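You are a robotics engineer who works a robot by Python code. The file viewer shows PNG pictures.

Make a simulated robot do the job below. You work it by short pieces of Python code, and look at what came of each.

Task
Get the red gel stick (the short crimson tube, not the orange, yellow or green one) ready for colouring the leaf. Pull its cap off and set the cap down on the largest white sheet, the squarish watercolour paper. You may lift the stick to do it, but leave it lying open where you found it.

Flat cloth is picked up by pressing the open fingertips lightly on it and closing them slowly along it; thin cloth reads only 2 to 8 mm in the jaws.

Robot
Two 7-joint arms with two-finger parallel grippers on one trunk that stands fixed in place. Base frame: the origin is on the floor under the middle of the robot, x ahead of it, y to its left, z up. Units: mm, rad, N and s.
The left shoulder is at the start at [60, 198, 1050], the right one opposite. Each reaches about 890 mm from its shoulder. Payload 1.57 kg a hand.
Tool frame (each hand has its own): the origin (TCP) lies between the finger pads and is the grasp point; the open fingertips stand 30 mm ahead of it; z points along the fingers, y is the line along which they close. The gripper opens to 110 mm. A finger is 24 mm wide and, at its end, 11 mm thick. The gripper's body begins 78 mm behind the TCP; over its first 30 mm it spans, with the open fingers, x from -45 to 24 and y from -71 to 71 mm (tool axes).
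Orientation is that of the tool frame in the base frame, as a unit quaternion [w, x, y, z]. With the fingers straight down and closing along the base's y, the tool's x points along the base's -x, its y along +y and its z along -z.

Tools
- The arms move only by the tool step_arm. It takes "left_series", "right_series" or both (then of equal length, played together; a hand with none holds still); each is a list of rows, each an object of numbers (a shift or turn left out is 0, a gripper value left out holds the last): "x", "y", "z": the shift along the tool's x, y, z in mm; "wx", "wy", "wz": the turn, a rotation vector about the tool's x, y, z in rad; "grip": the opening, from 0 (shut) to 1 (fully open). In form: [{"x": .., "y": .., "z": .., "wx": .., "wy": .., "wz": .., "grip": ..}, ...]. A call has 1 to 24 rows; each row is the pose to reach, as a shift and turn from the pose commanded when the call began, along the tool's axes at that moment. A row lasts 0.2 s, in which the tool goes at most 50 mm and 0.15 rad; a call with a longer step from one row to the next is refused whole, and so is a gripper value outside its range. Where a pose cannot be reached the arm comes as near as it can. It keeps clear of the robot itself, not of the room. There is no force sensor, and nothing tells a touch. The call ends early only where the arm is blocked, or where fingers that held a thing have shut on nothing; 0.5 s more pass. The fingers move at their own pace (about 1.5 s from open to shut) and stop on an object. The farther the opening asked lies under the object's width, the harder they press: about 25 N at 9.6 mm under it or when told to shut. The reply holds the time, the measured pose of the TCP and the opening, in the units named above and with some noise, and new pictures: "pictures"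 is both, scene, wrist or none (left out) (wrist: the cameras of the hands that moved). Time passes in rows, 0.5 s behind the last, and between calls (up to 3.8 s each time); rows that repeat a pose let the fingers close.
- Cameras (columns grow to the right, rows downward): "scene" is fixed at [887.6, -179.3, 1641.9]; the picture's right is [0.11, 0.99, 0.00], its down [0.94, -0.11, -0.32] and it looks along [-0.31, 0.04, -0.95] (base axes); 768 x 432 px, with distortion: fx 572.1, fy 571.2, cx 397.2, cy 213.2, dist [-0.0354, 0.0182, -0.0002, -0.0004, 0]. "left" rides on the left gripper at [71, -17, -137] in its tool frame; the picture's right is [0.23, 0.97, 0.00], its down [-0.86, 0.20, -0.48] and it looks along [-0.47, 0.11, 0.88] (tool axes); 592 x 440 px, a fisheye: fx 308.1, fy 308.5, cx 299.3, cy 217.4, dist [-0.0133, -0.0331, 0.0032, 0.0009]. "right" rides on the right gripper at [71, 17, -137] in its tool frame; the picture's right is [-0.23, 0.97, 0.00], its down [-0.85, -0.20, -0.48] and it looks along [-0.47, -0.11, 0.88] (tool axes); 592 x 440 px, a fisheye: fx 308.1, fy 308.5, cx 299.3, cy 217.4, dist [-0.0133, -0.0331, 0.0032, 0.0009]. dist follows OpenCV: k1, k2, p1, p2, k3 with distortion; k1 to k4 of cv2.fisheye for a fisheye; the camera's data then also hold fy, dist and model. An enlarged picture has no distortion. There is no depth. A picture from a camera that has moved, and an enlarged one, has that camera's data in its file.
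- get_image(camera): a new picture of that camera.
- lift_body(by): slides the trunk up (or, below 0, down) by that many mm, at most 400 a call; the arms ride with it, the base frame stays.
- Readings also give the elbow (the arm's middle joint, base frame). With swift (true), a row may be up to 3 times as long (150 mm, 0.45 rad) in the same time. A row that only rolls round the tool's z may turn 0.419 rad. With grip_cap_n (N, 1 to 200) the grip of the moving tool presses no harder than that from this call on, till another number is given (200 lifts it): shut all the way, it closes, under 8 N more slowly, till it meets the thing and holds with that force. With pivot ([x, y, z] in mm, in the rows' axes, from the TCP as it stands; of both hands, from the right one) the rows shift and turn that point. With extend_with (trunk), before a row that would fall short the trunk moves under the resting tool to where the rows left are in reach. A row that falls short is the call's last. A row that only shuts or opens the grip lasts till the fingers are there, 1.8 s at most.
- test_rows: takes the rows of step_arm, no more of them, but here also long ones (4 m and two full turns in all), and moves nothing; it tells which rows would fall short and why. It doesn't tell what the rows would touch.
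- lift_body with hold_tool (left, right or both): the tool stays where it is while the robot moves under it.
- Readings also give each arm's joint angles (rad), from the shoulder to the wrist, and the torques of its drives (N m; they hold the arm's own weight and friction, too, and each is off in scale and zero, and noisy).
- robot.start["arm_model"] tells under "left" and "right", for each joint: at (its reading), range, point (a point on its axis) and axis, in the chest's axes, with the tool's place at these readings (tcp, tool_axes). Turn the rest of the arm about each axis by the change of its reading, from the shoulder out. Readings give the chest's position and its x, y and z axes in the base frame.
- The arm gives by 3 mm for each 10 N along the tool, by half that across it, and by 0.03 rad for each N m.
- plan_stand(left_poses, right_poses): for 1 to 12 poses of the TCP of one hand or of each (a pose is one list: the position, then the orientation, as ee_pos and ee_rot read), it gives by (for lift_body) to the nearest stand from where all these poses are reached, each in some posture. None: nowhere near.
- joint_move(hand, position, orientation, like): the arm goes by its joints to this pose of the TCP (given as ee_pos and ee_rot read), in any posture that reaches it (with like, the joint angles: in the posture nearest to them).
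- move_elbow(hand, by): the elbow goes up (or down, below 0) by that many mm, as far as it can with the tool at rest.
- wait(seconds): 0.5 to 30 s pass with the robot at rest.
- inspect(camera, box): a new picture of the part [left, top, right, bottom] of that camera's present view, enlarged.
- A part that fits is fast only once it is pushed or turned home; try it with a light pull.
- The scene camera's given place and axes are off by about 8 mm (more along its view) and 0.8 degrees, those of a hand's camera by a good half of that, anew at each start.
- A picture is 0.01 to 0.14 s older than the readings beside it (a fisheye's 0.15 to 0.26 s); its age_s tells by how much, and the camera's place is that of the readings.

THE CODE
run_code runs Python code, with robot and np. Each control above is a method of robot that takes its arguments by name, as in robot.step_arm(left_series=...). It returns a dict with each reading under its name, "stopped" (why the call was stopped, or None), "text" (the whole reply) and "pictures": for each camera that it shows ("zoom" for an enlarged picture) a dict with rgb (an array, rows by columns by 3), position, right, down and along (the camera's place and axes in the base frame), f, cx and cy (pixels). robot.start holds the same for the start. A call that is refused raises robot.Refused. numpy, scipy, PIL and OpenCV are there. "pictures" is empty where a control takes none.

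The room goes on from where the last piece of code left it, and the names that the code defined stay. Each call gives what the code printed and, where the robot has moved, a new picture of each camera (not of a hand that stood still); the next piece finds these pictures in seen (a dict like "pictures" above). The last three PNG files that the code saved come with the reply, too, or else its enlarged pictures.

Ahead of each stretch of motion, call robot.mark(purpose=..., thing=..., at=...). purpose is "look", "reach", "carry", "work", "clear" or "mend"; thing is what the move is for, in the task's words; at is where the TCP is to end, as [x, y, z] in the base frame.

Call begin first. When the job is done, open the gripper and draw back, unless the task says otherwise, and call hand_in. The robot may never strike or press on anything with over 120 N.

Request:
begin()

```text
The code runs in /workdir/runs/start0.
time_s: 0.0
left_ee_pos: [568.5, 129.9, 1034.5]
left_ee_rot: [0.0, 0.0, 1.0, 0.0]
left_finger_gap: 109.8
left_joint angles: [-0.541, 0.586, -0.415, 1.271, -0.12, 1.389, 0.208]
left_joint torques: [-3.84, -15.95, 0.97, -7.14, 0.03, -0.04, 0.02]
left_elbow: [237.8, 197.1, 1304.4]
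right_ee_pos: [484.8, -416.9, 992.0]
right_ee_rot: [-0.001, 0.0, 1.0, 0.001]
right_finger_gap: 109.9
right_joint angles: [0.141, 0.257, -0.222, 1.546, -0.288, 1.234, -0.272]
right_joint torques: [-4.5, -12.71, 2.7, -6.67, 0.06, -0.02, 0.01]
right_elbow: [169.7, -320.7, 1315.1]
trunk travel left (down, up): [-498.0, 92.0]
chest position: [2.4, -0.8, 1050.0]
chest axes: [[1.0, 0.0, -0.0019], [0.0, 1.0, 0.0007], [0.0019, -0.0007, 1.0]]
at 0 s; pictures: scene, right, left
```

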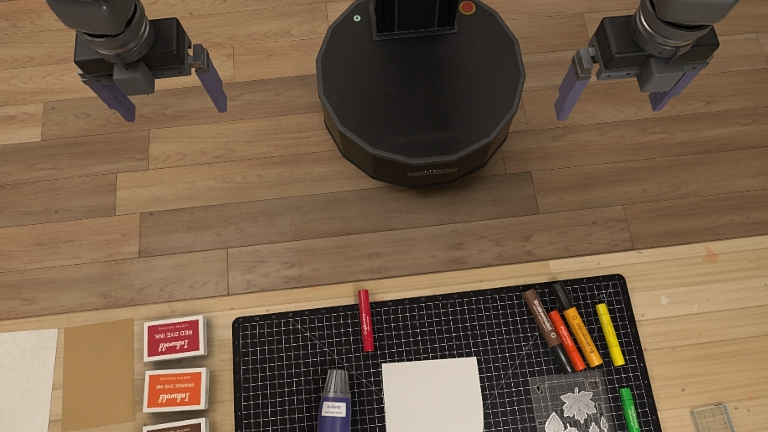

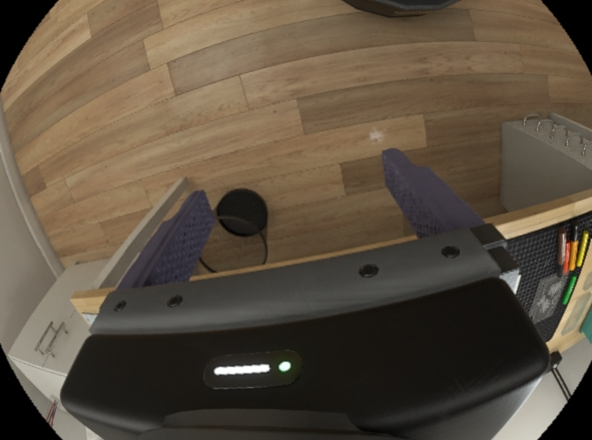

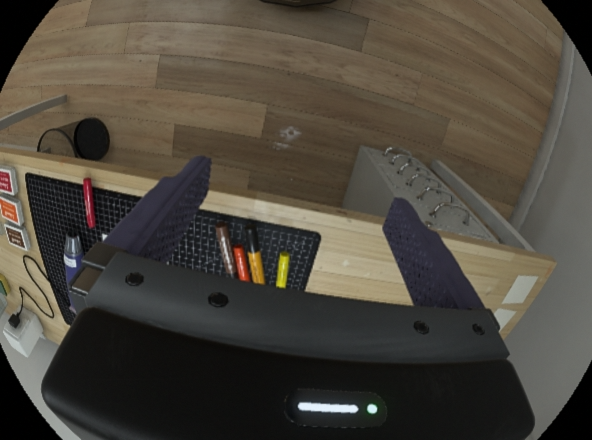

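```python
from PIL import Image
import cv2, json
print(robot.start.keys())
for k,v in robot.start['pictures'].items():
    print(k,{a:b for a,b in v.items() if a!='rgb'})
print(robot.start['arm_model'])
r=robot.inspect(camera='scene',box=[320,275,420,365]); z1=r['pictures']['zoom']; print(r['text'],{a:b for a,b in z1.items() if a!='rgb'},z1['rgb'].shape)
r=robot.inspect(camera='left',box=[45,160,135,250]); z2=r['pictures']['zoom']; print({a:b for a,b in z2.items() if a!='rgb'})
r=robot.inspect(camera='scene',box=[210,250,680,432]); z3=r['pictures']['zoom']
```

```text
dict_keys(['stopped', 'text', 'time_s', 'left_ee_pos', 'left_ee_rot', 'left_finger_gap', 'left_joint angles', 'left_joint torques', 'left_elbow', 'right_ee_pos', 'right_ee_rot', 'right_finger_gap', 'right_joint angles', 'right_joint torques', 'right_elbow', 'trunk travel left (down, up)', 'chest position', 'chest axes', 'pictures', 'arm_model'])
scene {'position': array([ 887.6, -179.3, 1641.9]), 'right': array([0.1145, 0.9934, 0.    ]), 'down': array([ 0.9428, -0.1086, -0.3152]), 'along': array([-0.3131,  0.0361, -0.949 ]), 'f': 572.1, 'cx': 397.2, 'cy': 213.2, 'fy': 571.2, 'dist': array([-0.0354,  0.0182, -0.0002, -0.0004,  0.    ]), 'model': 'radial', 'age_s': 0.058}
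right {'position': array([ 414.2, -402.6, 1128.5]), 'right': array([0.227 , 0.9738, 0.0013]), 'down': array([ 0.8555, -0.2   ,  0.4776]), 'along': array([ 0.4654, -0.1073, -0.8786]), 'f': 308.1, 'cx': 299.3, 'cy': 217.4, 'fy': 308.5, 'dist': array([-0.0133, -0.0331,  0.0032,  0.0009]), 'model': 'fisheye', 'age_s': 0.186}
left {'position': array([ 498. ,  113.8, 1173.9]), 'right': array([-2.265e-01,  9.740e-01, -2.000e-04]), 'down': array([0.8556, 0.1991, 0.4778]), 'along': array([ 0.4654,  0.108 , -0.8785]), 'f': 308.1, 'cx': 299.3, 'cy': 217.4, 'fy': 308.5, 'dist': array([-0.0133, -0.0331,  0.0032,  0.0009]), 'model': 'fisheye', 'age_s': 0.209}
{'left': {'at': [-0.54123, 0.58713, -0.41556, 1.27147, -0.1206, 1.38841, 0.20752], 'range': [[-2.25147, 2.25147], [-1.46608, 2.05949], [-2.56563, 2.56563], [0.03491, 2.56563], [-2.86234, 2.86234], [-1.41372, 1.41372], [-3.00197, 3.00197]], 'point': [[58.3, 144.1, -150.3], [58.0, 199.2, 0.2], [101.8, 200.8, 81.6], [234.9, 196.9, 255.0], [345.2, 178.1, 271.1], [564.6, 131.9, 230.5], [564.8, 131.8, 160.5]], 'axis': [[-0.0017, 0.3436, 0.9391], [0.5158, 0.8049, -0.2935], [-0.4731, -0.018, -0.8808], [0.1836, 0.9758, -0.1186], [-0.9629, 0.2028, 0.1783], [0.2061, 0.9785, -0.0002], [-0.003, 0.0008, 1.0]], 'slides': [False, False, False, False, False, False, False], 'tcp': [565.3, 131.7, -12.5], 'tool_axes': [[-1.0, 0.0, -0.003], [0.0, 1.0, -0.0008], [0.003, -0.0008, -1.0]]}, 'right': {'at': [0.14085, 0.25639, -0.22166, 1.54619, -0.28815, 1.23342, -0.27157], 'range': [[-2.25147, 2.25147], [-1.46608, 2.05949], [-2.56563, 2.56563], [0.03491, 2.56563], [-2.86234, 2.86234], [-1.41372, 1.41372], [-3.00197, 3.00197]], 'point': [[58.3, -142.8, -150.1], [58.0, -197.7, 0.5], [81.1, -231.3, 83.4], [167.5, -318.7, 264.2], [273.2, -358.8, 261.7], [480.5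, -416.5, 186.8], [480.7, -416.6, 116.8]], 'axis': [[0.0017, 0.3422, -0.9396], [0.1398, 0.9303, 0.3391], [0.2493, -0.3645, 0.8972], [0.3471, 0.8986, 0.2686], [0.9099, -0.2533, -0.3284], [0.2683, 0.9633, 0.0002], [0.0028, -0.0005, -1.0]], 'slides': [False, False, False, False, False, False, False], 'tcp': [481.2, -416.7, -56.2], 'tool_axes': [[-1.0, 0.0, -0.0028], [0.0, 1.0, -0.0005], [0.0028, -0.0005, -1.0]]}}
4.80 times; it has an f, cx and cy of its own {'position': array([ 887.6, -179.3, 1641.9]), 'right': array([0.1145, 0.9934, 0.    ]), 'down': array([ 0.9428, -0.1086, -0.3152]), 'along': array([-0.3131,  0.0361, -0.949 ]), 'f': 2747.8, 'cx': 514.8, 'cy': -297.4, 'age_s': 0.058} (435, 768, 3)
{'position': array([ 498. ,  113.8, 1173.9]), 'right': array([-2.265e-01,  9.740e-01, -2.000e-04]), 'down': array([0.8556, 0.1991, 0.4778]), 'along': array([ 0.4654,  0.108 , -0.8785]), 'f': 1056.7, 'cx': 1221.1, 'cy': 356.5, 'age_s': 0.209}
at 0 s; pictures: 002_zoom.png, 003_zoom.png, 004_zoom.png
```

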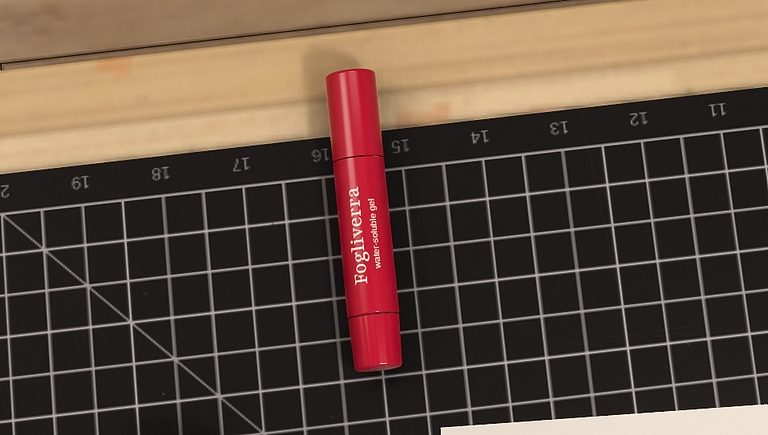

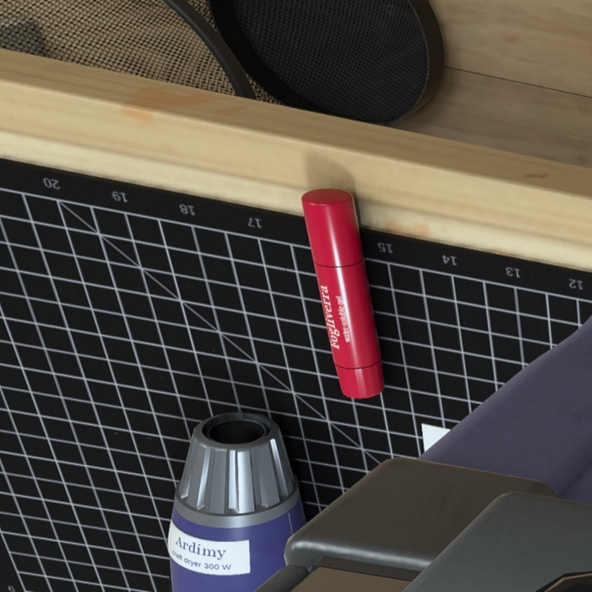

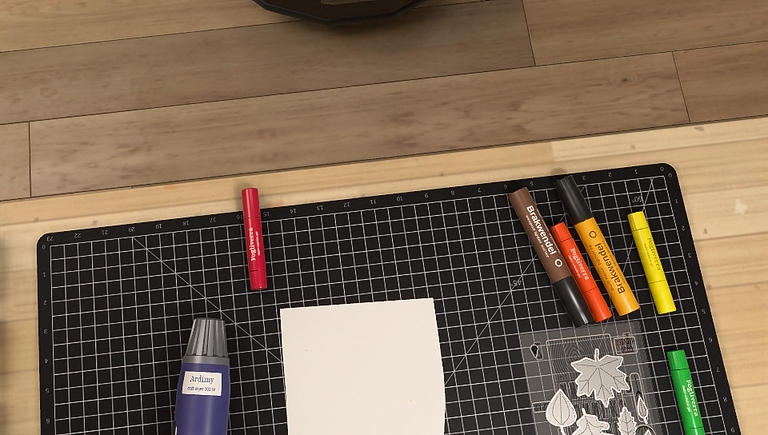

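```python
r=robot.inspect(camera='scene',box=[0,290,250,432]); z4=r['pictures']['zoom']
r=robot.inspect(camera='scene',box=[360,340,520,432]); z5=r['pictures']['zoom']
r=robot.inspect(camera='right',box=[470,200,592,370]); z6=r['pictures']['zoom']
```

```text
at 0 s; pictures: 005_zoom.png, 006_zoom.png, 007_zoom.png
```

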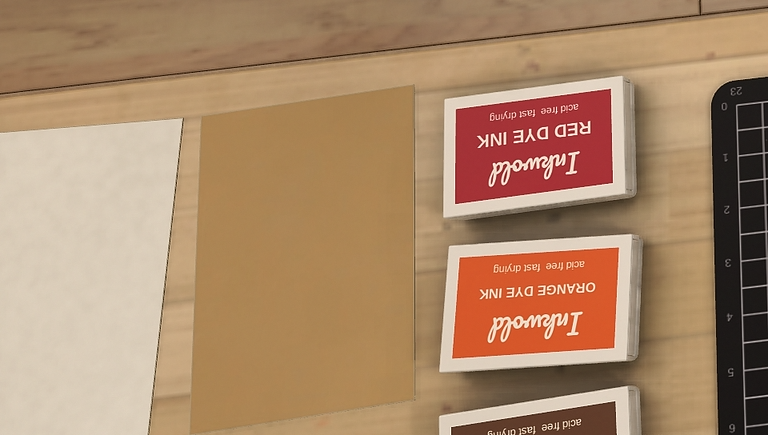

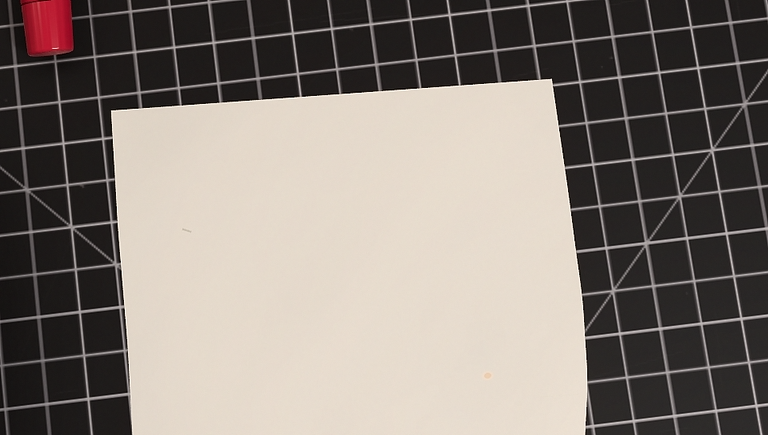

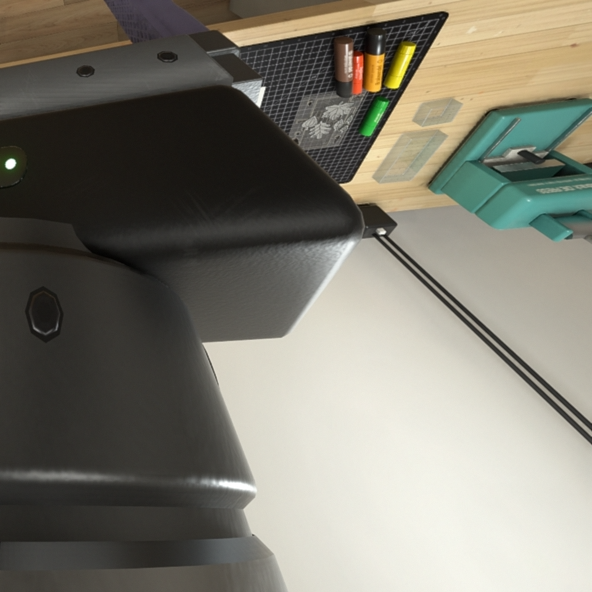

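```python
r=robot.inspect(camera='left',box=[0,140,140,370]); z7=r['pictures']['zoom']
r=robot.inspect(camera='left',box=[170,190,340,300]); z8=r['pictures']['zoom']
r=robot.inspect(camera='scene',box=[500,265,680,385]); z9=r['pictures']['zoom']
```

```text
at 0 s; pictures: 008_zoom.png, 009_zoom.png, 010_zoom.png
```

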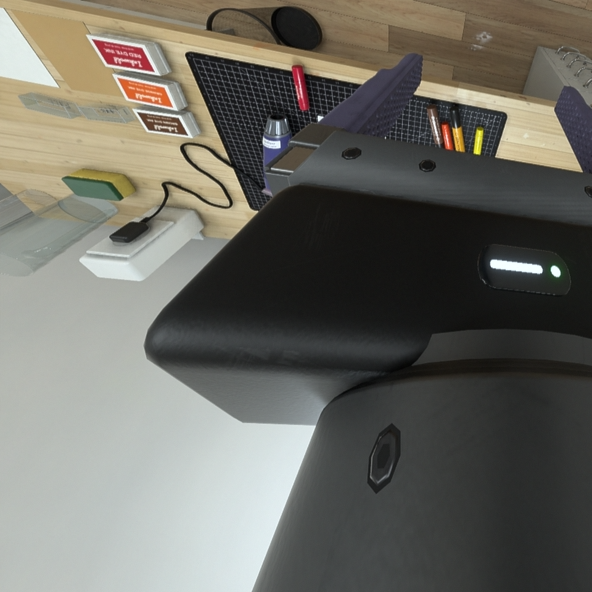

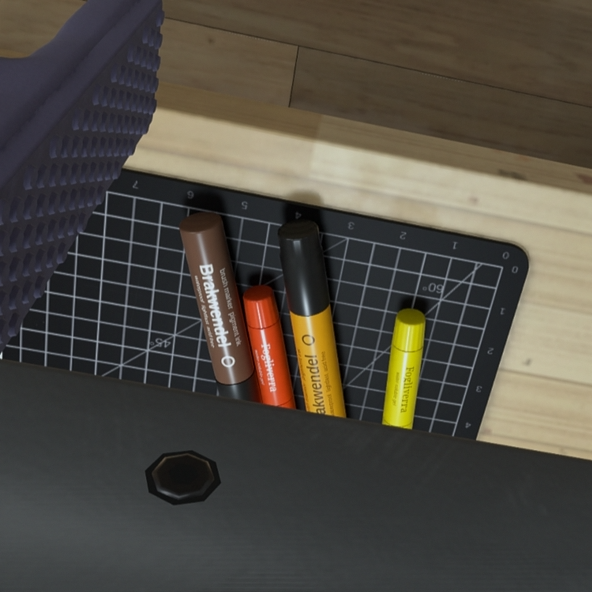

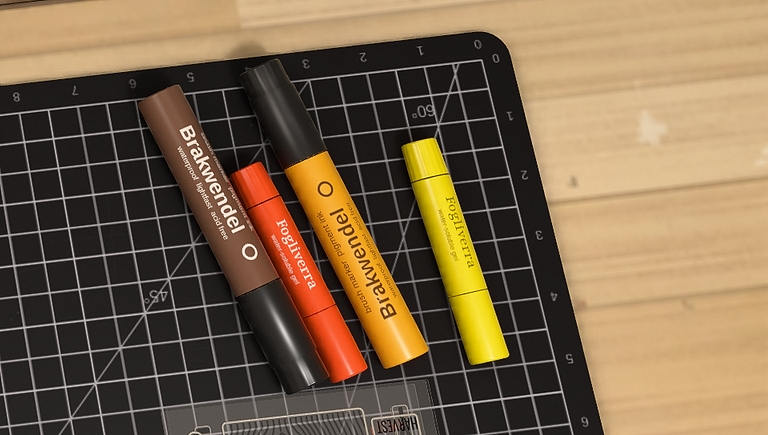

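```python
from scipy.spatial.transform import Rotation as Rot
np.set_printoptions(precision=2,suppress=True)
def ray(c,u,v):
    fx=c['f'];fy=c.get('fy',fx)
    K=np.array([[fx,0,c['cx']],[0,fy,c['cy']],[0,0,1.]])
    p=np.array([[[u,v]]],float)
    m=c.get('model')
    if m=='fisheye': x,y=cv2.fisheye.undistortPoints(p,K,np.array(c['dist'],float))[0,0]
    elif m=='radial': x,y=cv2.undistortPoints(p,K,np.array(c['dist'],float))[0,0]
    else: x,y=(u-c['cx'])/fx,(v-c['cy'])/fy
    d=x*np.array(c['right'])+y*np.array(c['down'])+np.array(c['along'])
    return np.array(c['position'],float),d/np.linalg.norm(d)
def onz(c,u,v,z):
    o,d=ray(c,u,v); return o+d*(z-o[2])/d[2]
def tri(*obs):
    A=np.zeros((3,3));b=np.zeros(3);rs=[ray(*o) for o in obs]
    for o,d in rs:
        M=np.eye(3)-np.outer(d,d);A+=M;b+=M@o
    p=np.linalg.solve(A,b)
    return p,[round(float(np.linalg.norm(np.cross(p-o,d))),2) for o,d in rs]
print('mat 20,0',tri((z1,2,214),(z2,60,201)))
print('sheet corner',tri((z1,441,427),(z2,422,424)))
print('mat 0,0',tri((z9,483,58),(z8,503,267)))
print('cap seam top',tri((z1,358,157),(z2,338,265)))
print('knob seam top',tri((z1,374,313),(z2,359,367)))
for z in (z4,z5,z6,z7,z8,z9): print({a:b for a,b in z.items() if a!='rgb'})
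r=robot.inspect(camera='left',box=[480,250,560,340]); z10=r['pictures']['zoom']
r=robot.inspect(camera='right',box=[55,270,125,345]); z11=r['pictures']['zoom']
r=robot.inspect(camera='left',box=[0,140,30,260]); z12=r['pictures']['zoom']
```

```text
mat 20,0 (array([ 752.23, -324.28,  759.12]), [5.14, 5.14])
sheet corner (array([ 833.06, -191.65,  759.28]), [5.23, 5.23])
mat 0,0 (array([748.78, 191.53, 759.01]), [4.6, 4.6])
cap seam top (array([ 749.25, -208.52,  770.32]), [5.97, 5.97])
knob seam top (array([ 798.27, -207.64,  770.67]), [6.53, 6.53])
{'position': array([ 887.6, -179.3, 1641.9]), 'right': array([0.11, 0.99, 0.  ]), 'down': array([ 0.94, -0.11, -0.32]), 'along': array([-0.31,  0.04, -0.95]), 'f': 1712.0, 'cx': 1207.8, 'cy': -230.9, 'age_s': 0.058}
{'position': array([ 887.6, -179.3, 1641.9]), 'right': array([0.11, 0.99, 0.  ]), 'down': array([ 0.94, -0.11, -0.32]), 'along': array([-0.31,  0.04, -0.95]), 'f': 2666.1, 'cx': 182.9, 'cy': -593.1, 'age_s': 0.058}
{'position': array([ 414.2, -402.6, 1128.5]), 'right': array([0.23, 0.97, 0.  ]), 'down': array([ 0.86, -0.2 ,  0.48]), 'along': array([ 0.47, -0.11, -0.88]), 'f': 264.9, 'cx': 23.9, 'cy': 23.9, 'age_s': 0.186}
{'position': array([ 498. ,  113.8, 1173.9]), 'right': array([-0.23,  0.97, -0.  ]), 'down': array([0.86, 0.2 , 0.48]), 'along': array([ 0.47,  0.11, -0.88]), 'f': 228.8, 'cx': 490.6, 'cy': 101.0, 'age_s': 0.209}
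{'position': array([ 498. ,  113.8, 1173.9]), 'right': array([-0.23,  0.97, -0.  ]), 'down': array([0.86, 0.2 , 0.48]), 'along': array([ 0.47,  0.11, -0.88]), 'f': 991.0, 'cx': 456.8, 'cy': 197.3, 'age_s': 0.209}
{'position': array([ 887.6, -179.3, 1641.9]), 'right': array([0.11, 0.99, 0.  ]), 'down': array([ 0.94, -0.11, -0.32]), 'along': array([-0.31,  0.04, -0.95]), 'f': 2040.5, 'cx': -309.6, 'cy': -185.4, 'age_s': 0.058}
at 0 s; pictures: 011_zoom.png, 012_zoom.png, 013_zoom.png
```

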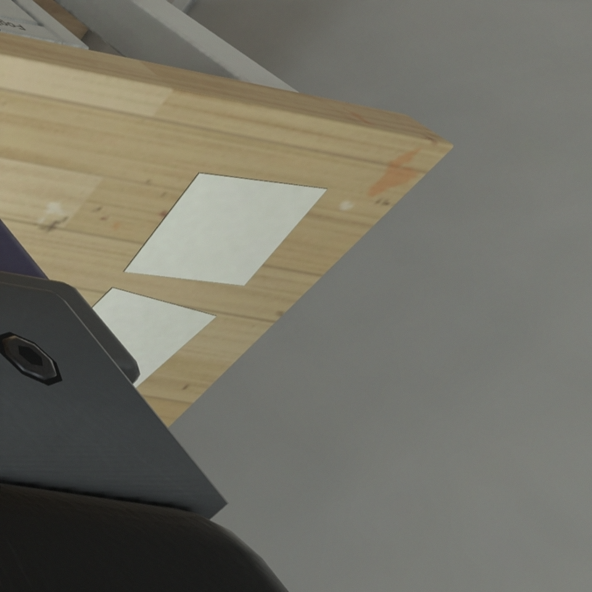

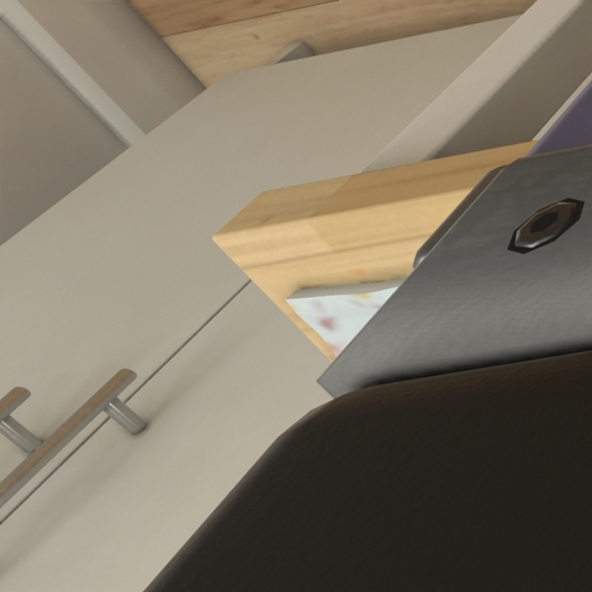

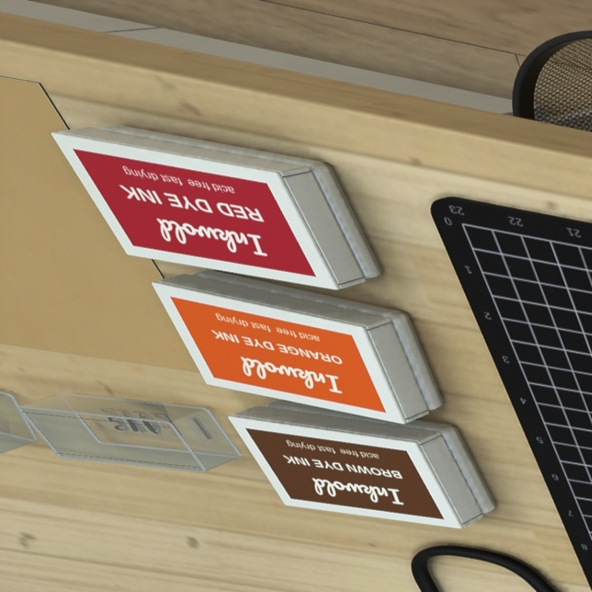

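```python
Z=760
print('mat sheet',[onz(z5,*p,Z) for p in [(111,110),(552,79),(131,434),(585,434)]])
print('right sheet',[onz(z4,*p,Z-2) for p in [(183,118),(0,132),(149,434)]])
print('kraft',[onz(z4,*p,Z-2) for p in [(202,116),(414,85),(415,400),(191,432)]])
print('z7',[onz(z7,*p,Z-2) for p in [(59,87),(0,76),(3,13)]])
print('small',[onz(z10,*p,Z-2) for p in [(199,173),(327,188),(245,285),(124,272)]])
print('z6',[onz(z6,*p,Z) for p in [(265,88),(260,108)]])
print('z11',[onz(z11,*p,Z) for p in [(287,298),(213,237),(397,287)]])
r=robot.inspect(camera='left',box=[0,120,12,330]); z13=r['pictures']['zoom'];print(r['text'])
r=robot.inspect(camera='scene',box=[0,280,20,432]); z14=r['pictures']['zoom'];print(r['text'])
r=robot.inspect(camera='scene',box=[200,420,680,432]); z15=r['pictures']['zoom'];print(r['text'])
```

```text
mat sheet [array([ 829.88, -195.82,  760.  ]), array([836.51, -53.89, 760.  ]), array([ 927.05, -199.96,  760.  ]), array([943.11, -60.59, 760.  ])]
right sheet [array([ 722.29, -685.86,  758.  ]), array([ 718.77, -777.74,  758.  ]), array([ 872.95, -691.16,  758.  ])]
kraft [array([ 722.38, -676.31,  758.  ]), array([ 718.9 , -569.44,  758.  ]), array([ 872.09, -564.3 ,  758.  ]), array([ 874.36, -671.12,  758.  ])]
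z7 [array([ 883.17, -684.44,  758.  ]), array([ 881.4 , -781.34,  758.  ]), array([ 740.46, -686.9 ,  758.  ])]
small [array([751.04, 671.75, 758.  ]), array([743.89, 754.84, 758.  ]), array([827.63, 761.92, 758.  ]), array([834.95, 678.27, 758.  ])]
z6 [array([839.37, -49.21, 760.  ]), array([891.1 , -48.66, 760.  ])]
z11 [array([ 738.91, -985.9 ,  760.  ]), array([ 695.26, -992.16,  760.  ]), array([ 744.16, -930.12,  760.  ])]
1.51 times; it has an f, cx and cy of its own
2.81 times; it has an f, cx and cy of its own
1.58 times; it has an f, cx and cy of its own
at 0 s; pictures: 014_zoom.png, 015_zoom.png, 016_zoom.png
```

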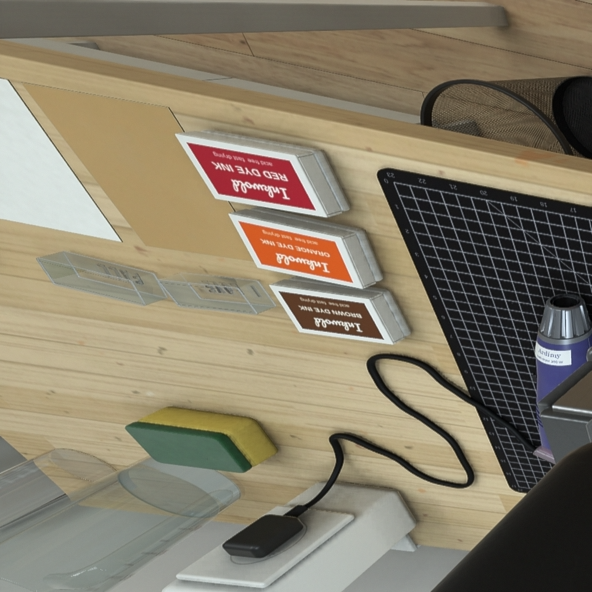

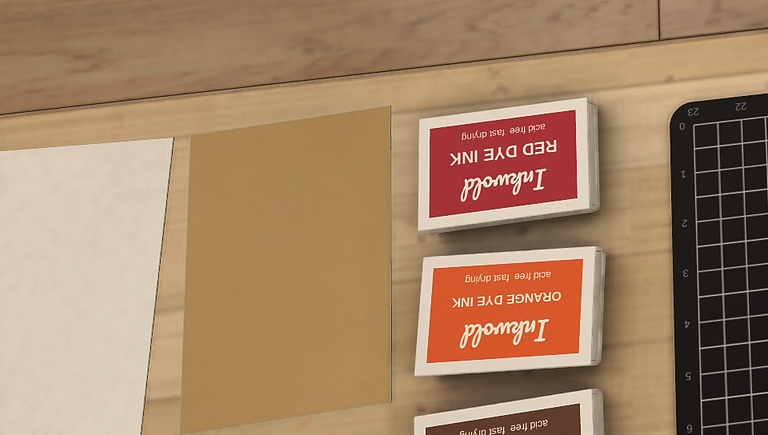

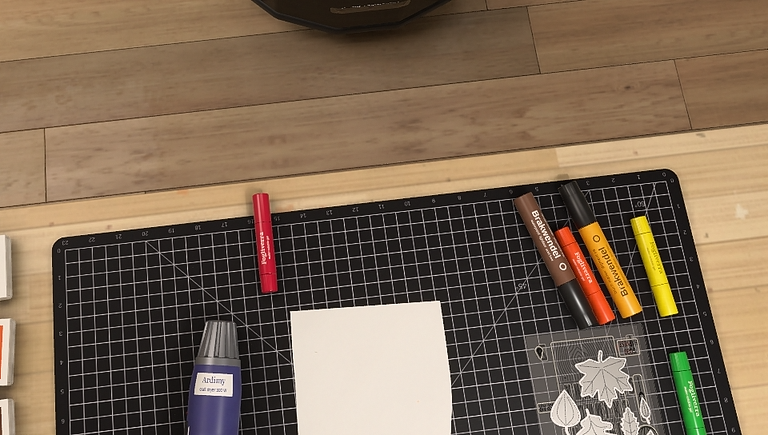

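```python
from scipy.optimize import least_squares
from scipy import ndimage as ndi
def Rq(q): return Rot.from_quat([q[1],q[2],q[3],q[0]]).as_matrix()
def qR(R):
    q=Rot.from_matrix(R).as_quat(); return [float(q[3]),float(q[0]),float(q[1]),float(q[2])]
def camR(c):
    M=np.array([c['right'],c['down'],c['along']]).T
    U,S,Vt=np.linalg.svd(M); return U@Vt
CAL={'scene':np.zeros(6),'left':np.zeros(6),'right':np.zeros(6)}
MAT=np.array([749.,190,762,0.005,12.7])
def cor(c,name,cal=None):
    k=(CAL if cal is None else cal)[name]
    R=camR(c); c2=dict(c); c2['position']=np.array(c['position'])+R@k[:3]
    R2=R@Rot.from_rotvec(k[3:]).as_matrix()
    c2['right'],c2['down'],c2['along']=R2.T
    return c2
def proj(c,P):
    P=np.atleast_2d(P); R=np.array([c['right'],c['down'],c['along']])
    Q=(P-c['position'])@R.T
    fx=c['f'];fy=c.get('fy',fx); m=c.get('model')
    if m=='fisheye':
        rr=np.hypot(Q[:,0],Q[:,1])+1e-9; th=np.arctan2(rr,Q[:,2]);k=c['dist']
        td=th*(1+k[0]*th**2+k[1]*th**4+k[2]*th**6+k[3]*th**8); x=Q[:,0]/rr*td;y=Q[:,1]/rr*td
    else:
        x=Q[:,0]/Q[:,2];y=Q[:,1]/Q[:,2]
        if m=='radial':
            k1,k2,p1,p2,k3=c['dist'];r2=x*x+y*y;s=1+k1*r2+k2*r2**2+k3*r2**3
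            x,y=x*s+2*p1*x*y+p2*(r2+2*x*x),y*s+p1*(r2+2*y*y)+2*p2*x*y
        x=np.where(Q[:,2]>0,x,1e4)
    return np.stack([fx*x+c['cx'],fy*y+c['cy']],1)
def matP(ij,M=None):
    M=MAT if M is None else M; ij=np.atleast_2d(np.array(ij,float))
    a=M[3]; eu=np.array([np.sin(a),-np.cos(a),0]); ev=np.array([np.cos(a),np.sin(a),0])
    return M[:3]+M[4]*(ij[:,:1]*eu+ij[:,1:2]*ev)
def solve(OBS,sig_scale=0.01):
    global MAT,CAL
    def un(x): return x[:5],{'scene':x[5:11],'left':x[11:17],'right':x[17:23]}
    def res(x):
        M,cal=un(x); out=[]
        for name,c,ij,uv in OBS:
            out.append(((proj(cor(c,name,cal),matP(ij,M))-np.array(uv))/1.0).ravel())
        for n,(sp,sr) in {'scene':(6,0.010),'left':(3,0.006),'right':(3,0.006)}.items():
            out.append(cal[n][:3]/sp);out.append(cal[n][3:]/sr)
        out.append([(M[4]-12.7)/sig_scale])
        return np.concatenate(out)
    s=least_squares(res,np.concatenate([MAT,CAL['scene'],CAL['left'],CAL['right']]),loss='soft_l1',x_scale='jac')
    MAT,CAL=un(s.x)
    print('MAT',MAT.round(4).tolist());print({k:(v[:3].round(1).tolist(),np.degrees(v[3:]).round(2).tolist()) for k,v in CAL.items()})
    for name,c,ij,uv in OBS: print(name,len(ij),np.sqrt(np.mean((proj(cor(c,name),matP(ij))-np.array(uv))**2)).round(2),end='; ')
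    print()
def grid_detect(c,name,cc=None,S=24,thr=0.6):
    cc=cor(c,name) if cc is None else cc
    I,J=np.meshgrid(np.arange(-1*S,47*S)/S,np.arange(-1*S,35*S)/S)
    uv=proj(cc,matP(np.stack([I.ravel(),J.ravel()],1))).astype(np.float32)
    g=cv2.cvtColor(c['rgb'],cv2.COLOR_RGB2GRAY).astype(np.float32)
    rect=cv2.remap(g,uv[:,0].reshape(I.shape),uv[:,1].reshape(I.shape),cv2.INTER_CUBIC,borderValue=0)
    h=9;a=np.arange(-h,h+1);l=np.exp(-a**2/(2*1.1**2));T=np.maximum(l[:,None],l[None,:]).astype(np.float32)
    sc=np.pad(cv2.matchTemplate(rect,T,cv2.TM_CCOEFF_NORMED),h)
    ij=[];pts=[];w=9;H,W=g.shape
    for i in range(1,46):
        for j in range(1,34):
            u0,v0=(i+1)*S,(j+1)*S;p=sc[v0-w:v0+w+1,u0-w:u0+w+1]
            b,a_=np.unravel_index(p.argmax(),p.shape)
            if p.max()<thr+0.2 or min(a_,b)==0 or max(a_,b)==2*w: continue
            du=0.5*(p[b,a_-1]-p[b,a_+1])/(p[b,a_-1]-2*p[b,a_]+p[b,a_+1]);dv=0.5*(p[b-1,a_]-p[b+1,a_])/(p[b-1,a_]-2*p[b,a_]+p[b+1,a_])
            q=proj(cc,matP([i+(a_-w+du)/S,j+(b-w+dv)/S]))[0]
            if 12<q[0]<W-12 and 12<q[1]<H-12: ij.append((i,j));pts.append(q)
    return np.array(ij),np.array(pts)
OBS=[('scene',z1,[(40,0)],[(2,214)]),('scene',z9,[(0,0)],[(483,58)]),('scene',z14,[(46,0)],[(693,124)]),
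     ('left',z2,[(40,0)],[(60,201)]),('left',z8,[(0,0)],[(503,267)]),('left',z12,[(46,0)],[(462,224)])]
solve(OBS)
for it in range(2):
    OBS=[(n,c,*grid_detect(c,n)) for n,c in [('scene',z1),('scene',z9),('scene',z5),('scene',z14),('left',z2),('left',z8),('left',z12)]]
    solve(OBS)
print('cap seam top',tri((cor(z1,'scene'),358,157),(cor(z2,'left'),338,265)))
```

```text
MAT [749.2688, 196.3348, 765.1937, 0.0021, 12.7007]
{'scene': ([4.6, 0.7, 7.2], [0.0, 0.56, -0.19]), 'left': ([-1.0, 0.5, -1.1], [-0.15, 0.23, 0.26]), 'right': ([0.0, 0.0, 0.0], [0.0, 0.0, 0.0])}
scene 1 0.37; scene 1 0.08; scene 1 0.68; left 1 1.09; left 1 0.17; left 1 0.99; 
MAT [747.8997, 193.2114, 766.4592, 0.0021, 12.7004]
{'scene': ([7.9, 3.3, 3.3], [0.31, 0.18, -0.18]), 'left': ([-1.0, -0.3, -1.3], [-0.14, -0.0, 0.25]), 'right': ([0.0, 0.0, 0.0], [0.0, 0.0, 0.0])}
scene 84 0.17; scene 77 0.12; scene 73 0.17; scene 23 0.2; left 142 0.12; left 69 0.09; left 19 0.22; 
MAT [747.9419, 193.223, 766.4384, 0.0021, 12.7005]
{'scene': ([7.9, 3.1, 3.4], [0.29, 0.18, -0.19]), 'left': ([-1.0, -0.3, -1.3], [-0.14, -0.0, 0.25]), 'right': ([0.0, 0.0, 0.0], [0.0, 0.0, 0.0])}
scene 83 0.1; scene 80 0.11; scene 73 0.14; scene 23 0.17; left 151 0.1; left 71 0.09; left 19 0.21; 
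cap seam top (array([ 746.7 , -200.29,  777.9 ]), [1.21, 1.21])
at 0 s; pictures: none, as the robot has not moved
```

```python
solve(OBS,sig_scale=1.0)
solve(OBS)
s1=cor(z1,'scene');l2=cor(z2,'left')
zc=MAT[2]+7.7
for n,a,b in [('cap end',(326,76),(375,73)),('cap seam',(333,160),(383,157)),('knob seam',(348,317),(399,313)),('knob end',(354,369),(401,365))]:
    A=onz(s1,*a,zc);B=onz(s1,*b,zc);print(n,(A+B)/2,np.linalg.norm(A-B))
for n,a,b in [('cap end',(302,198),(353,197)),('cap seam',(315,263),(364,260)),('knob seam',(336,363),(382,360)),('knob end',(342,391),(384,388))]:
    A=onz(l2,*a,zc);B=onz(l2,*b,zc);print(n,(A+B)/2,np.linalg.norm(A-B))
print('sheet',[onz(cor(z5,'scene'),*p,MAT[2]) for p in [(111,110),(552,79),(131,434),(585,434)]])
s3=cor(z3,'scene')
print('dryer',[onz(s3,*p,MAT[2]+22) for p in [(194,320),(225,320),(230,375),(180,375),(228,434)]])
print('brown',[onz(s3,*p,MAT[2]+10) for p in [(508,194),(574,325)]])
print('edge',[onz(s3,*p,MAT[2]-3) for p in [(0,201),(400,162),(767,117)]])
AM=robot.start['arm_model']
def fk(h,q,chest=np.array([2.4,-0.8,1050.])):
    m=AM[h];R=np.eye(3);t=np.zeros(3);pts=[]
    for i in range(7):
        p=np.array(m['point'][i]);a=np.array(m['axis'][i]);a=a/np.linalg.norm(a)
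        pts.append(R@p+t+chest)
        Ri=Rot.from_rotvec(a*(q[i]-m['at'][i])).as_matrix()
        t=R@(p-Ri@p)+t;R=R@Ri
    return R@np.array(m['tcp'])+t+chest,R@np.array(m['tool_axes']).T,np.array(pts)
def ik(h,p,R,q0,cz=1050.):
    m=AM[h];lo,hi=np.array(m['range']).T;ch=np.array([2.4,-0.8,cz])
    def f(q):
        P,RR,_=fk(h,q,ch);return np.concatenate([P-p,200*Rot.from_matrix(R.T@RR).as_rotvec(),0.3*(q-q0)])
    s=least_squares(f,np.clip(q0,lo+.03,hi-.03),bounds=(lo+.02,hi-.02));return s.x,np.linalg.norm(s.fun[:6])
def Rtool(az,pitch,roll=0):
    # pitch: degrees below horizontal; roll 0 = camera on the near/under side
    az,p,r=np.radians([az,pitch,roll])
    z=np.array([np.cos(p)*np.cos(az),np.cos(p)*np.sin(az),-np.sin(p)]);y=np.array([-np.sin(az),np.cos(az),0]);x=np.cross(y,z)
    return np.array([x,y,z]).T@Rot.from_rotvec([0,0,r]).as_matrix()
qL=np.array(robot.start['left_joint angles']);qRr=np.array(robot.start['right_joint angles'])
for pitch in (70,65,60,55,50,45):
    R=Rtool(0,pitch);p=np.array([775,-201,774])-15*R[:,2]
    print('R',pitch,[(cz,)+ik('right',p,R,qRr,cz) for cz in (1050,950)], robot.plan_stand(right_poses=[list(p)+qR(R)])['text'])
```

```text
MAT [749.4204, 193.9796, 762.6048, 0.0019, 12.7968]
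{'scene': ([6.1, 4.6, -0.1], [0.28, 0.19, -0.17]), 'left': ([-0.7, -1.0, -0.8], [-0.14, -0.01, 0.27]), 'right': ([0.0, 0.0, 0.0], [0.0, 0.0, 0.0])}
scene 83 0.1; scene 80 0.11; scene 73 0.14; scene 23 0.17; left 151 0.1; left 71 0.09; left 19 0.21; 
MAT [747.942, 193.2228, 766.4384, 0.0021, 12.7005]
{'scene': ([7.9, 3.1, 3.4], [0.29, 0.18, -0.19]), 'left': ([-1.0, -0.3, -1.3], [-0.14, -0.0, 0.25]), 'right': ([0.0, 0.0, 0.0], [0.0, 0.0, 0.0])}
scene 83 0.1; scene 80 0.11; scene 73 0.14; scene 23 0.17; left 151 0.1; left 71 0.09; left 19 0.21; 
cap end [ 718.91 -201.19  774.14] 15.54870229521983
cap seam [ 745.68 -201.34  774.14] 15.710803884106326
knob seam [ 794.26 -201.14  774.14] 15.75469542515478
knob end [ 809.98 -201.42  774.14] 14.439488258586993
cap end [ 719.55 -201.4   774.14] 20.477474613974632
cap seam [ 747.98 -201.38  774.14] 20.700368748926046
knob seam [ 796.11 -201.03  774.14] 20.500870897137343
knob end [ 810.64 -201.54  774.14] 19.061944106737734
sheet [array([ 829.42, -184.14,  766.44]), array([835.64, -43.79, 766.44]), array([ 925.42, -188.03,  766.44]), array([941.04, -50.27, 766.44])]
dryer [array([ 832.1 , -260.5 ,  788.44]), array([ 835.18, -233.22,  788.44]), array([ 881.72, -232.82,  788.44]), array([ 876.83, -276.03,  788.44]), array([ 929.11, -238.66,  788.44])]
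brown [array([750.32,  39.66, 776.44]), array([873.89,  77.02, 776.44])]
edge [array([ 700.92, -437.86,  763.44]), array([705.93, -55.01, 763.44]), array([701.55, 309.42, 763.44])]
R 70 [(1050, array([-0.04,  1.25, -0.16,  0.72, -0.24,  0.83,  0.08]), np.float64(0.0016925401391658375)), (950, array([-0.09,  1.12, -0.15,  0.69, -0.24,  1.01,  0.08]), np.float64(0.0020441594679492837))] by: None
R 65 [(1050, array([-0.06,  1.16, -0.2 ,  0.93, -0.25,  0.63,  0.12]), np.float64(0.0007631732925273315)), (950, array([-0.11,  1.01, -0.18,  0.92, -0.26,  0.8 ,  0.11]), np.float64(0.0008220512088316116))] by: 0.0
R 60 [(1050, array([-0.1 ,  1.1 , -0.25,  1.09, -0.24,  0.45,  0.14]), np.float64(0.0007389115175047337)), (950, array([-0.14,  0.94, -0.21,  1.09, -0.28,  0.62,  0.15]), np.float64(0.000593669699580265))] by: 0.0
R 55 [(1050, array([-0.14,  1.07, -0.32,  1.21, -0.19,  0.27,  0.13]), np.float64(0.001031328479171584)), (950, array([-0.18,  0.89, -0.27,  1.23, -0.27,  0.45,  0.17]), np.float64(0.0008461900876326002))] by: 0.0
R 50 [(1050, array([-0.19,  1.06, -0.38,  1.31, -0.09,  0.11,  0.07]), np.float64(0.0012952242587912152)), (950, array([-0.24,  0.87, -0.36,  1.34, -0.22,  0.28,  0.16]), np.float64(0.001206200374958953))] by: 0.0
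R 45 [(1050, array([-0.2 ,  1.05, -0.4 ,  1.39,  0.02, -0.05, -0.03]), np.float64(0.0014276677398021723)), (950, array([-0.29,  0.86, -0.44,  1.44, -0.11,  0.11,  0.09]), np.float64(0.0014819063580028531))] by: -100.0
at 0 s; pictures: scene
```

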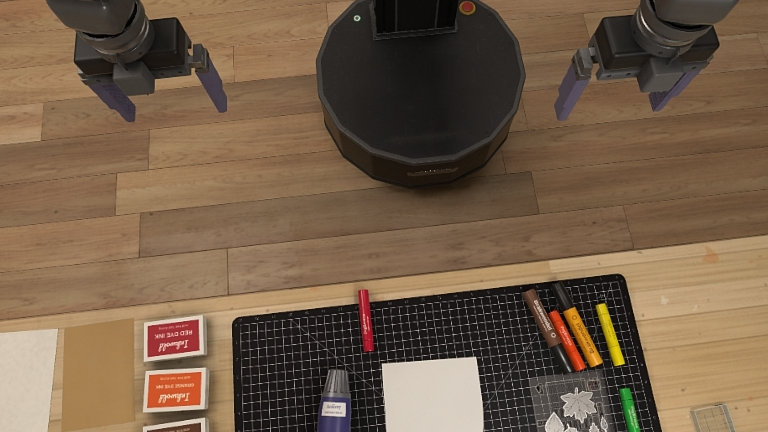

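```python
for tgt in ([875,-90,774.5],[890,-105,774.5]):
  for pitch in (50,45,40,35,30,25):
    R=Rtool(-20,pitch);p=np.array(tgt)-22*R[:,2]
    print('L',tgt,pitch,[(cz,)+ik('left',p,R,qL,cz) for cz in (1000,900)], robot.plan_stand(left_poses=[list(p)+qR(R)])['text'])
r=robot.inspect(camera='scene',box=[530,0,750,130])
r=robot.inspect(camera='scene',box=[30,0,250,130])
r=robot.inspect(camera='left',box=[340,170,520,350])
```

```text
L [875, -90, 774.5] 50 [(1000, array([-0.33,  1.63, -0.28,  0.22, -0.05,  0.59, -0.01]), np.float64(35.9606261888683)), (900, array([-0.38,  1.5 , -0.29,  0.22, -0.03,  0.73, -0.01]), np.float64(36.84278255479639))] by: None
L [875, -90, 774.5] 45 [(1000, array([-0.33,  1.65, -0.28,  0.22, -0.05,  0.53, -0.01]), np.float64(24.399045732088464)), (900, array([-0.38,  1.51, -0.29,  0.22, -0.03,  0.67, -0.01]), np.float64(24.2000294160747))] by: None
L [875, -90, 774.5] 40 [(1000, array([-0.32,  1.66, -0.28,  0.22, -0.04,  0.46, -0.01]), np.float64(13.541031903200881)), (900, array([-0.37,  1.52, -0.28,  0.22, -0.04,  0.61, -0.01]), np.float64(12.01205312577756))] by: None
L [875, -90, 774.5] 35 [(1000, array([-0.31,  1.68, -0.28,  0.22, -0.04,  0.38, -0.02]), np.float64(3.5932114479506887)), (900, array([-0.36,  1.53, -0.27,  0.23, -0.05,  0.54, -0.01]), np.float64(0.39845821940258375))] by: None
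L [875, -90, 774.5] 30 [(1000, array([-0.33,  1.58, -0.24,  0.49, -0.16,  0.14,  0.07]), np.float64(0.0017310904893017038)), (900, array([-0.4 ,  1.36, -0.24,  0.62, -0.15,  0.24,  0.06]), np.float64(0.0009531341666252737))] by: None
L [875, -90, 774.5] 25 [(1000, array([-0.36,  1.55, -0.32,  0.62, -0.18, -0.04,  0.16]), np.float64(0.0011311032716550694)), (900, array([-0.42,  1.33, -0.29,  0.76, -0.19,  0.05,  0.13]), np.float64(0.0008993035008749684))] by: None
L [890, -105, 774.5] 50 [(1000, array([-0.34,  1.65, -0.28,  0.22, -0.06,  0.54,  0.01]), np.float64(51.20616321128238)), (900, array([-0.39,  1.51, -0.28,  0.22, -0.06,  0.67,  0.01]), np.float64(51.230118310545265))] by: None
L [890, -105, 774.5] 45 [(1000, array([-0.34,  1.66, -0.29,  0.22, -0.05,  0.48,  0.01]), np.float64(40.07897132526914)), (900, array([-0.38,  1.52, -0.29,  0.22, -0.05,  0.61,  0.01]), np.float64(38.94542994019435))] by: None
L [890, -105, 774.5] 40 [(1000, array([-0.33,  1.68, -0.28,  0.22, -0.07,  0.41,  0.02]), np.float64(29.720135950802636)), (900, array([-0.38,  1.54, -0.29,  0.22, -0.04,  0.55,  0.01]), np.float64(27.176656848618215))] by: None
L [890, -105, 774.5] 35 [(1000, array([-0.32,  1.7 , -0.29,  0.22, -0.06,  0.33,  0.02]), np.float64(20.339149220857752)), (900, array([-0.37,  1.55, -0.28,  0.22, -0.06,  0.48,  0.02]), np.float64(16.057105553466418))] by: None
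L [890, -105, 774.5] 30 [(1000, array([-0.32,  1.72, -0.31,  0.22, -0.05,  0.24,  0.02]), np.float64(12.221629232698596)), (900, array([-0.37,  1.57, -0.3 ,  0.22, -0.04,  0.41,  0.01]), np.float64(5.771580280108558))] by: None
L [890, -105, 774.5] 25 [(1000, array([-0.31,  1.75, -0.32,  0.22, -0.04,  0.14,  0.02]), np.float64(5.749508515332349)), (900, array([-0.38,  1.49, -0.26,  0.44, -0.14,  0.2 ,  0.08]), np.float64(0.002065377943785452))] by: None
at 0 s; pictures: scene, 036_zoom.png, 037_zoom.png, 038_zoom.png
```

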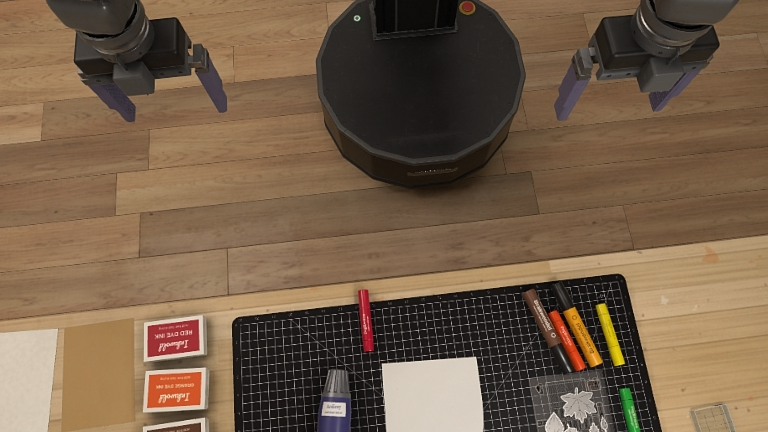

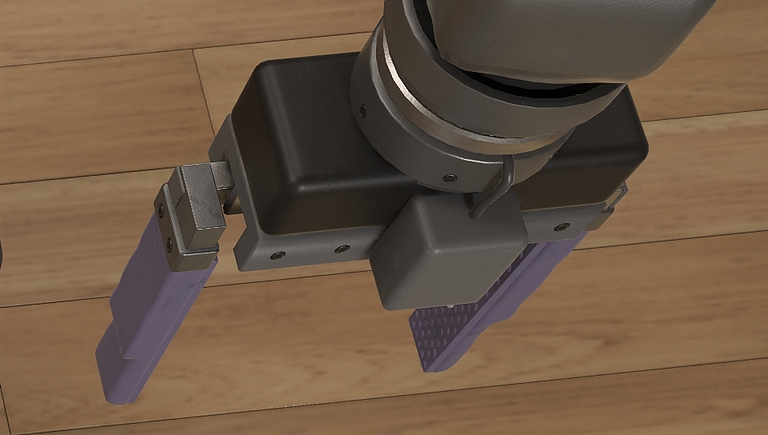

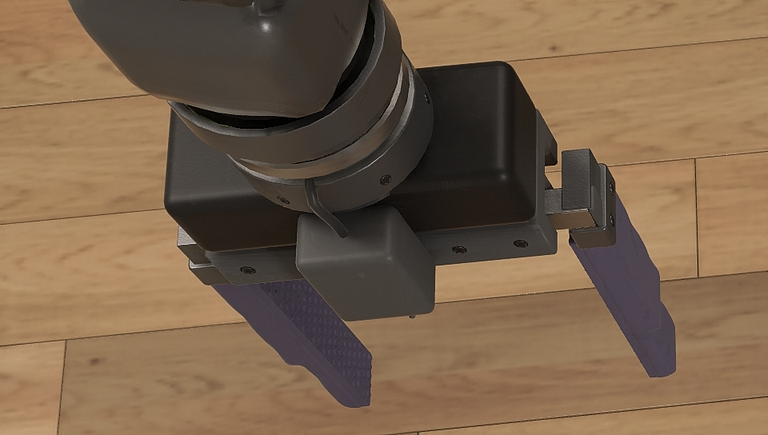

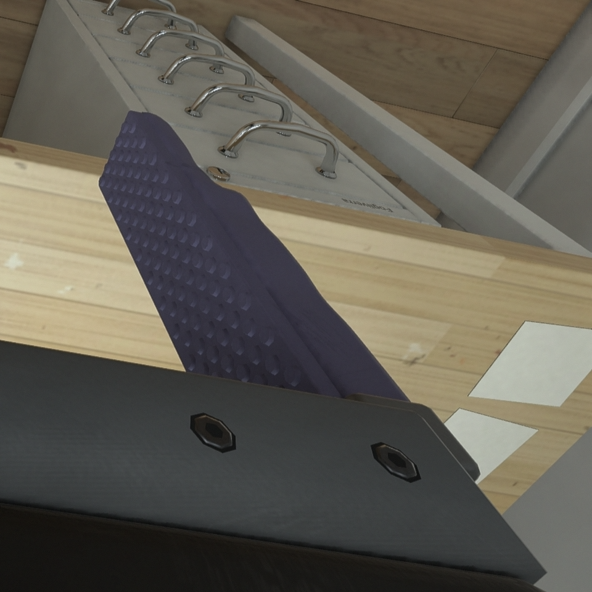

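```python
ST=robot.start
CMD={h:(np.array(ST[h+'_ee_pos']),Rq(ST[h+'_ee_rot'])) for h in ('left','right')}
def row(base,p,R,g=None):
    p0,R0=base;d=R0.T@(np.array(p)-p0);w=Rot.from_matrix(R0.T@R).as_rotvec()
    o=dict(zip(['x','y','z','wx','wy','wz'],map(float,list(d)+list(w))))
    if g is not None:o['grip']=float(g)
    return o
for h,az,tgt in [('left',-20,[860,-75,774.5]),('left',-20,[870,-85,774.5]),('right',4,[870,-140,774.5]),('right',5,[890,-130,774.5]),('left',-25,[770,-201,774.5]),('left',0,[770,-201,774.5]),('left',0,[732,-201,774.5])]:
  for pitch in (55,50,45,40,35,30,25):
    R=Rtool(az,pitch);p=np.array(tgt)-22*R[:,2]
    q,e=ik(h,p,R,qL if h=='left' else qRr,900)
    print(h,az,tgt,pitch,q,round(e,1), robot.plan_stand(**{h+'_poses':[list(p)+qR(R)]})['text'])
R=Rtool(-20,30);p=np.array([875,-90,774.5+150])-22*R[:,2]
print(robot.test_rows(left_series=[row(CMD['left'],p,R)])['text'])
R=Rtool(4,45);p=np.array([875,-140,774.5+150])-22*R[:,2]
print(robot.test_rows(right_series=[row(CMD['right'],p,R)])['text'])
```

```text
left -20 [860, -75, 774.5] 55 [-0.37  1.47 -0.26  0.22 -0.06  0.83 -0.02] 36.2 by: None
left -20 [860, -75, 774.5] 50 [-0.37  1.48 -0.29  0.22 -0.03  0.78 -0.03] 22.9 by: None
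left -20 [860, -75, 774.5] 45 [-0.37  1.49 -0.28  0.22 -0.03  0.73 -0.03] 9.9 by: None
left -20 [860, -75, 774.5] 40 [-0.38  1.4  -0.25  0.43 -0.07  0.56 -0.02] 0.0 by: None
left -20 [860, -75, 774.5] 35 [-0.4   1.28 -0.23  0.7  -0.14  0.32  0.04] 0.0 by: None
left -20 [860, -75, 774.5] 30 [-0.41  1.24 -0.25  0.85 -0.19  0.13  0.1 ] 0.0 by: None
left -20 [860, -75, 774.5] 25 [-0.44  1.23 -0.31  0.95 -0.19 -0.04  0.14] 0.0 by: -100.0
left -20 [870, -85, 774.5] 55 [-0.38  1.48 -0.28  0.22 -0.05  0.8  -0.01] 45.2 by: None
left -20 [870, -85, 774.5] 50 [-0.38  1.49 -0.28  0.22 -0.04  0.75 -0.01] 32.1 by: None
left -20 [870, -85, 774.5] 45 [-0.37  1.5  -0.29  0.22 -0.03  0.69 -0.02] 19.4 by: None
left -20 [870, -85, 774.5] 40 [-0.37  1.51 -0.29  0.22 -0.03  0.63 -0.02] 7.1 by: None
left -20 [870, -85, 774.5] 35 [-0.39  1.4  -0.24  0.49 -0.1   0.42  0.01] 0.0 by: None
left -20 [870, -85, 774.5] 30 [-0.4   1.32 -0.25  0.71 -0.17  0.2   0.08] 0.0 by: None
left -20 [870, -85, 774.5] 25 [-0.43  1.29 -0.3   0.83 -0.19  0.02  0.14] 0.0 by: None
right 4 [870, -140, 774.5] 55 [-0.09  1.36  0.21  0.22 -0.6   0.95  0.07] 12.9 by: None
right 4 [870, -140, 774.5] 50 [-0.13  1.31 -0.14  0.34 -0.24  0.83  0.05] 0.0 by: None
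right 4 [870, -140, 774.5] 45 [-0.17  1.14 -0.19  0.72 -0.27  0.55  0.12] 0.0 by: None
right 4 [870, -140, 774.5] 40 [-0.21  1.07 -0.27  0.9  -0.24  0.35  0.15] 0.0 by: -100.0
right 4 [870, -140, 774.5] 35 [-0.27  1.05 -0.36  1.03 -0.15  0.16  0.12] 0.0 by: -100.0
right 4 [870, -140, 774.5] 30 [-0.3   1.04 -0.41  1.13 -0.   -0.    0.01] 0.0 by: -100.0
right 4 [870, -140, 774.5] 25 [-0.27  1.03 -0.37  1.2   0.11 -0.16 -0.14] 0.0 by: -100.0
right 5 [890, -130, 774.5] 55 [-0.08  1.38  0.27  0.22 -0.66  0.89  0.07] 27.2 by: None
right 5 [890, -130, 774.5] 50 [-0.09  1.39  0.21  0.22 -0.6   0.84  0.07] 13.8 by: None
right 5 [890, -130, 774.5] 45 [-0.12  1.39 -0.11  0.23 -0.26  0.77  0.03] 0.6 by: None
right 5 [890, -130, 774.5] 40 [-0.17  1.19 -0.2   0.67 -0.25  0.45  0.1 ] 0.0 by: None
right 5 [890, -130, 774.5] 35 [-0.21  1.13 -0.28  0.85 -0.2   0.25  0.12] 0.0 by: None
right 5 [890, -130, 774.5] 30 [-0.25  1.11 -0.36  0.97 -0.08  0.07  0.05] 0.0 by: -100.0
right 5 [890, -130, 774.5] 25 [-0.25  1.1  -0.36  1.05  0.05 -0.09 -0.08] 0.0 by: -100.0
left -25 [770, -201, 774.5] 55 [-0.57  1.51 -0.28  0.22 -0.08  0.93  0.11] 15.1 by: None
left -25 [770, -201, 774.5] 50 [-0.58  1.52 -0.31  0.22 -0.07  0.88  0.12] 1.5 by: None
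left -25 [770, -201, 774.5] 45 [-0.64  1.32 -0.3   0.68 -0.15  0.57  0.19] 0.0 by: None
left -25 [770, -201, 774.5] 40 [-0.68  1.25 -0.34  0.87 -0.18  0.36  0.25] 0.0 by: -100.0
left -25 [770, -201, 774.5] 35 [-0.73  1.23 -0.42  1.   -0.15  0.18  0.29] 0.0 by: -100.0
left -25 [770, -201, 774.5] 30 [-0.79  1.23 -0.5   1.1  -0.07  0.02  0.27] 0.0 by: -100.0
left -25 [770, -201, 774.5] 25 [-0.82  1.24 -0.55  1.18  0.04 -0.14  0.22] 0.0 by: -100.0
left 0 [770, -201, 774.5] 55 [-0.66  1.55 -0.33  0.22 -0.34  0.98  0.71] 30.1 by: None
left 0 [770, -201, 774.5] 50 [-0.68  1.57 -0.4   0.22 -0.33  0.95  0.75] 19.3 by: None
left 0 [770, -201, 774.5] 45 [-0.7   1.59 -0.5   0.22 -0.31  0.91  0.81] 9.1 by: None
left 0 [770, -201, 774.5] 40 [-0.75  1.59 -0.6   0.3  -0.3   0.84  0.89] 0.0 by: None
left 0 [770, -201, 774.5] 35 [-0.88  1.51 -0.74  0.62 -0.32  0.63  1.04] 0.0 by: None
left 0 [770, -201, 774.5] 30 [-0.98  1.54 -0.89  0.75 -0.28  0.5   1.15] 0.0 by: None
left 0 [770, -201, 774.5] 25 [-1.06  1.62 -1.07  0.84 -0.19  0.4   1.24] 0.0 by: None
left 0 [732, -201, 774.5] 55 [-0.71  1.55 -0.44  0.22 -0.23  1.08  0.72] 9.7 by: None
left 0 [732, -201, 774.5] 50 [-0.77  1.51 -0.52  0.36 -0.23  0.98  0.79] 0.0 by: None
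left 0 [732, -201, 774.5] 45 [-0.88  1.41 -0.6   0.68 -0.27  0.76  0.9 ] 0.0 by: None
left 0 [732, -201, 774.5] 40 [-0.98  1.4  -0.71  0.83 -0.27  0.62  1.  ] 0.0 by: None
left 0 [732, -201, 774.5] 35 [-1.07  1.43 -0.85  0.94 -0.23  0.49  1.08] 0.0 by: -100.0
left 0 [732, -201, 774.5] 30 [-1.17  1.51 -1.01  1.03 -0.13  0.39  1.13] 0.0 by: -100.0
left 0 [732, -201, 774.5] 25 [-1.24  1.62 -1.16  1.09 -0.01  0.31  1.17] 0.0 by: -100.0
every row is in reach
every row is in reach
at 0 s; pictures: scene
```

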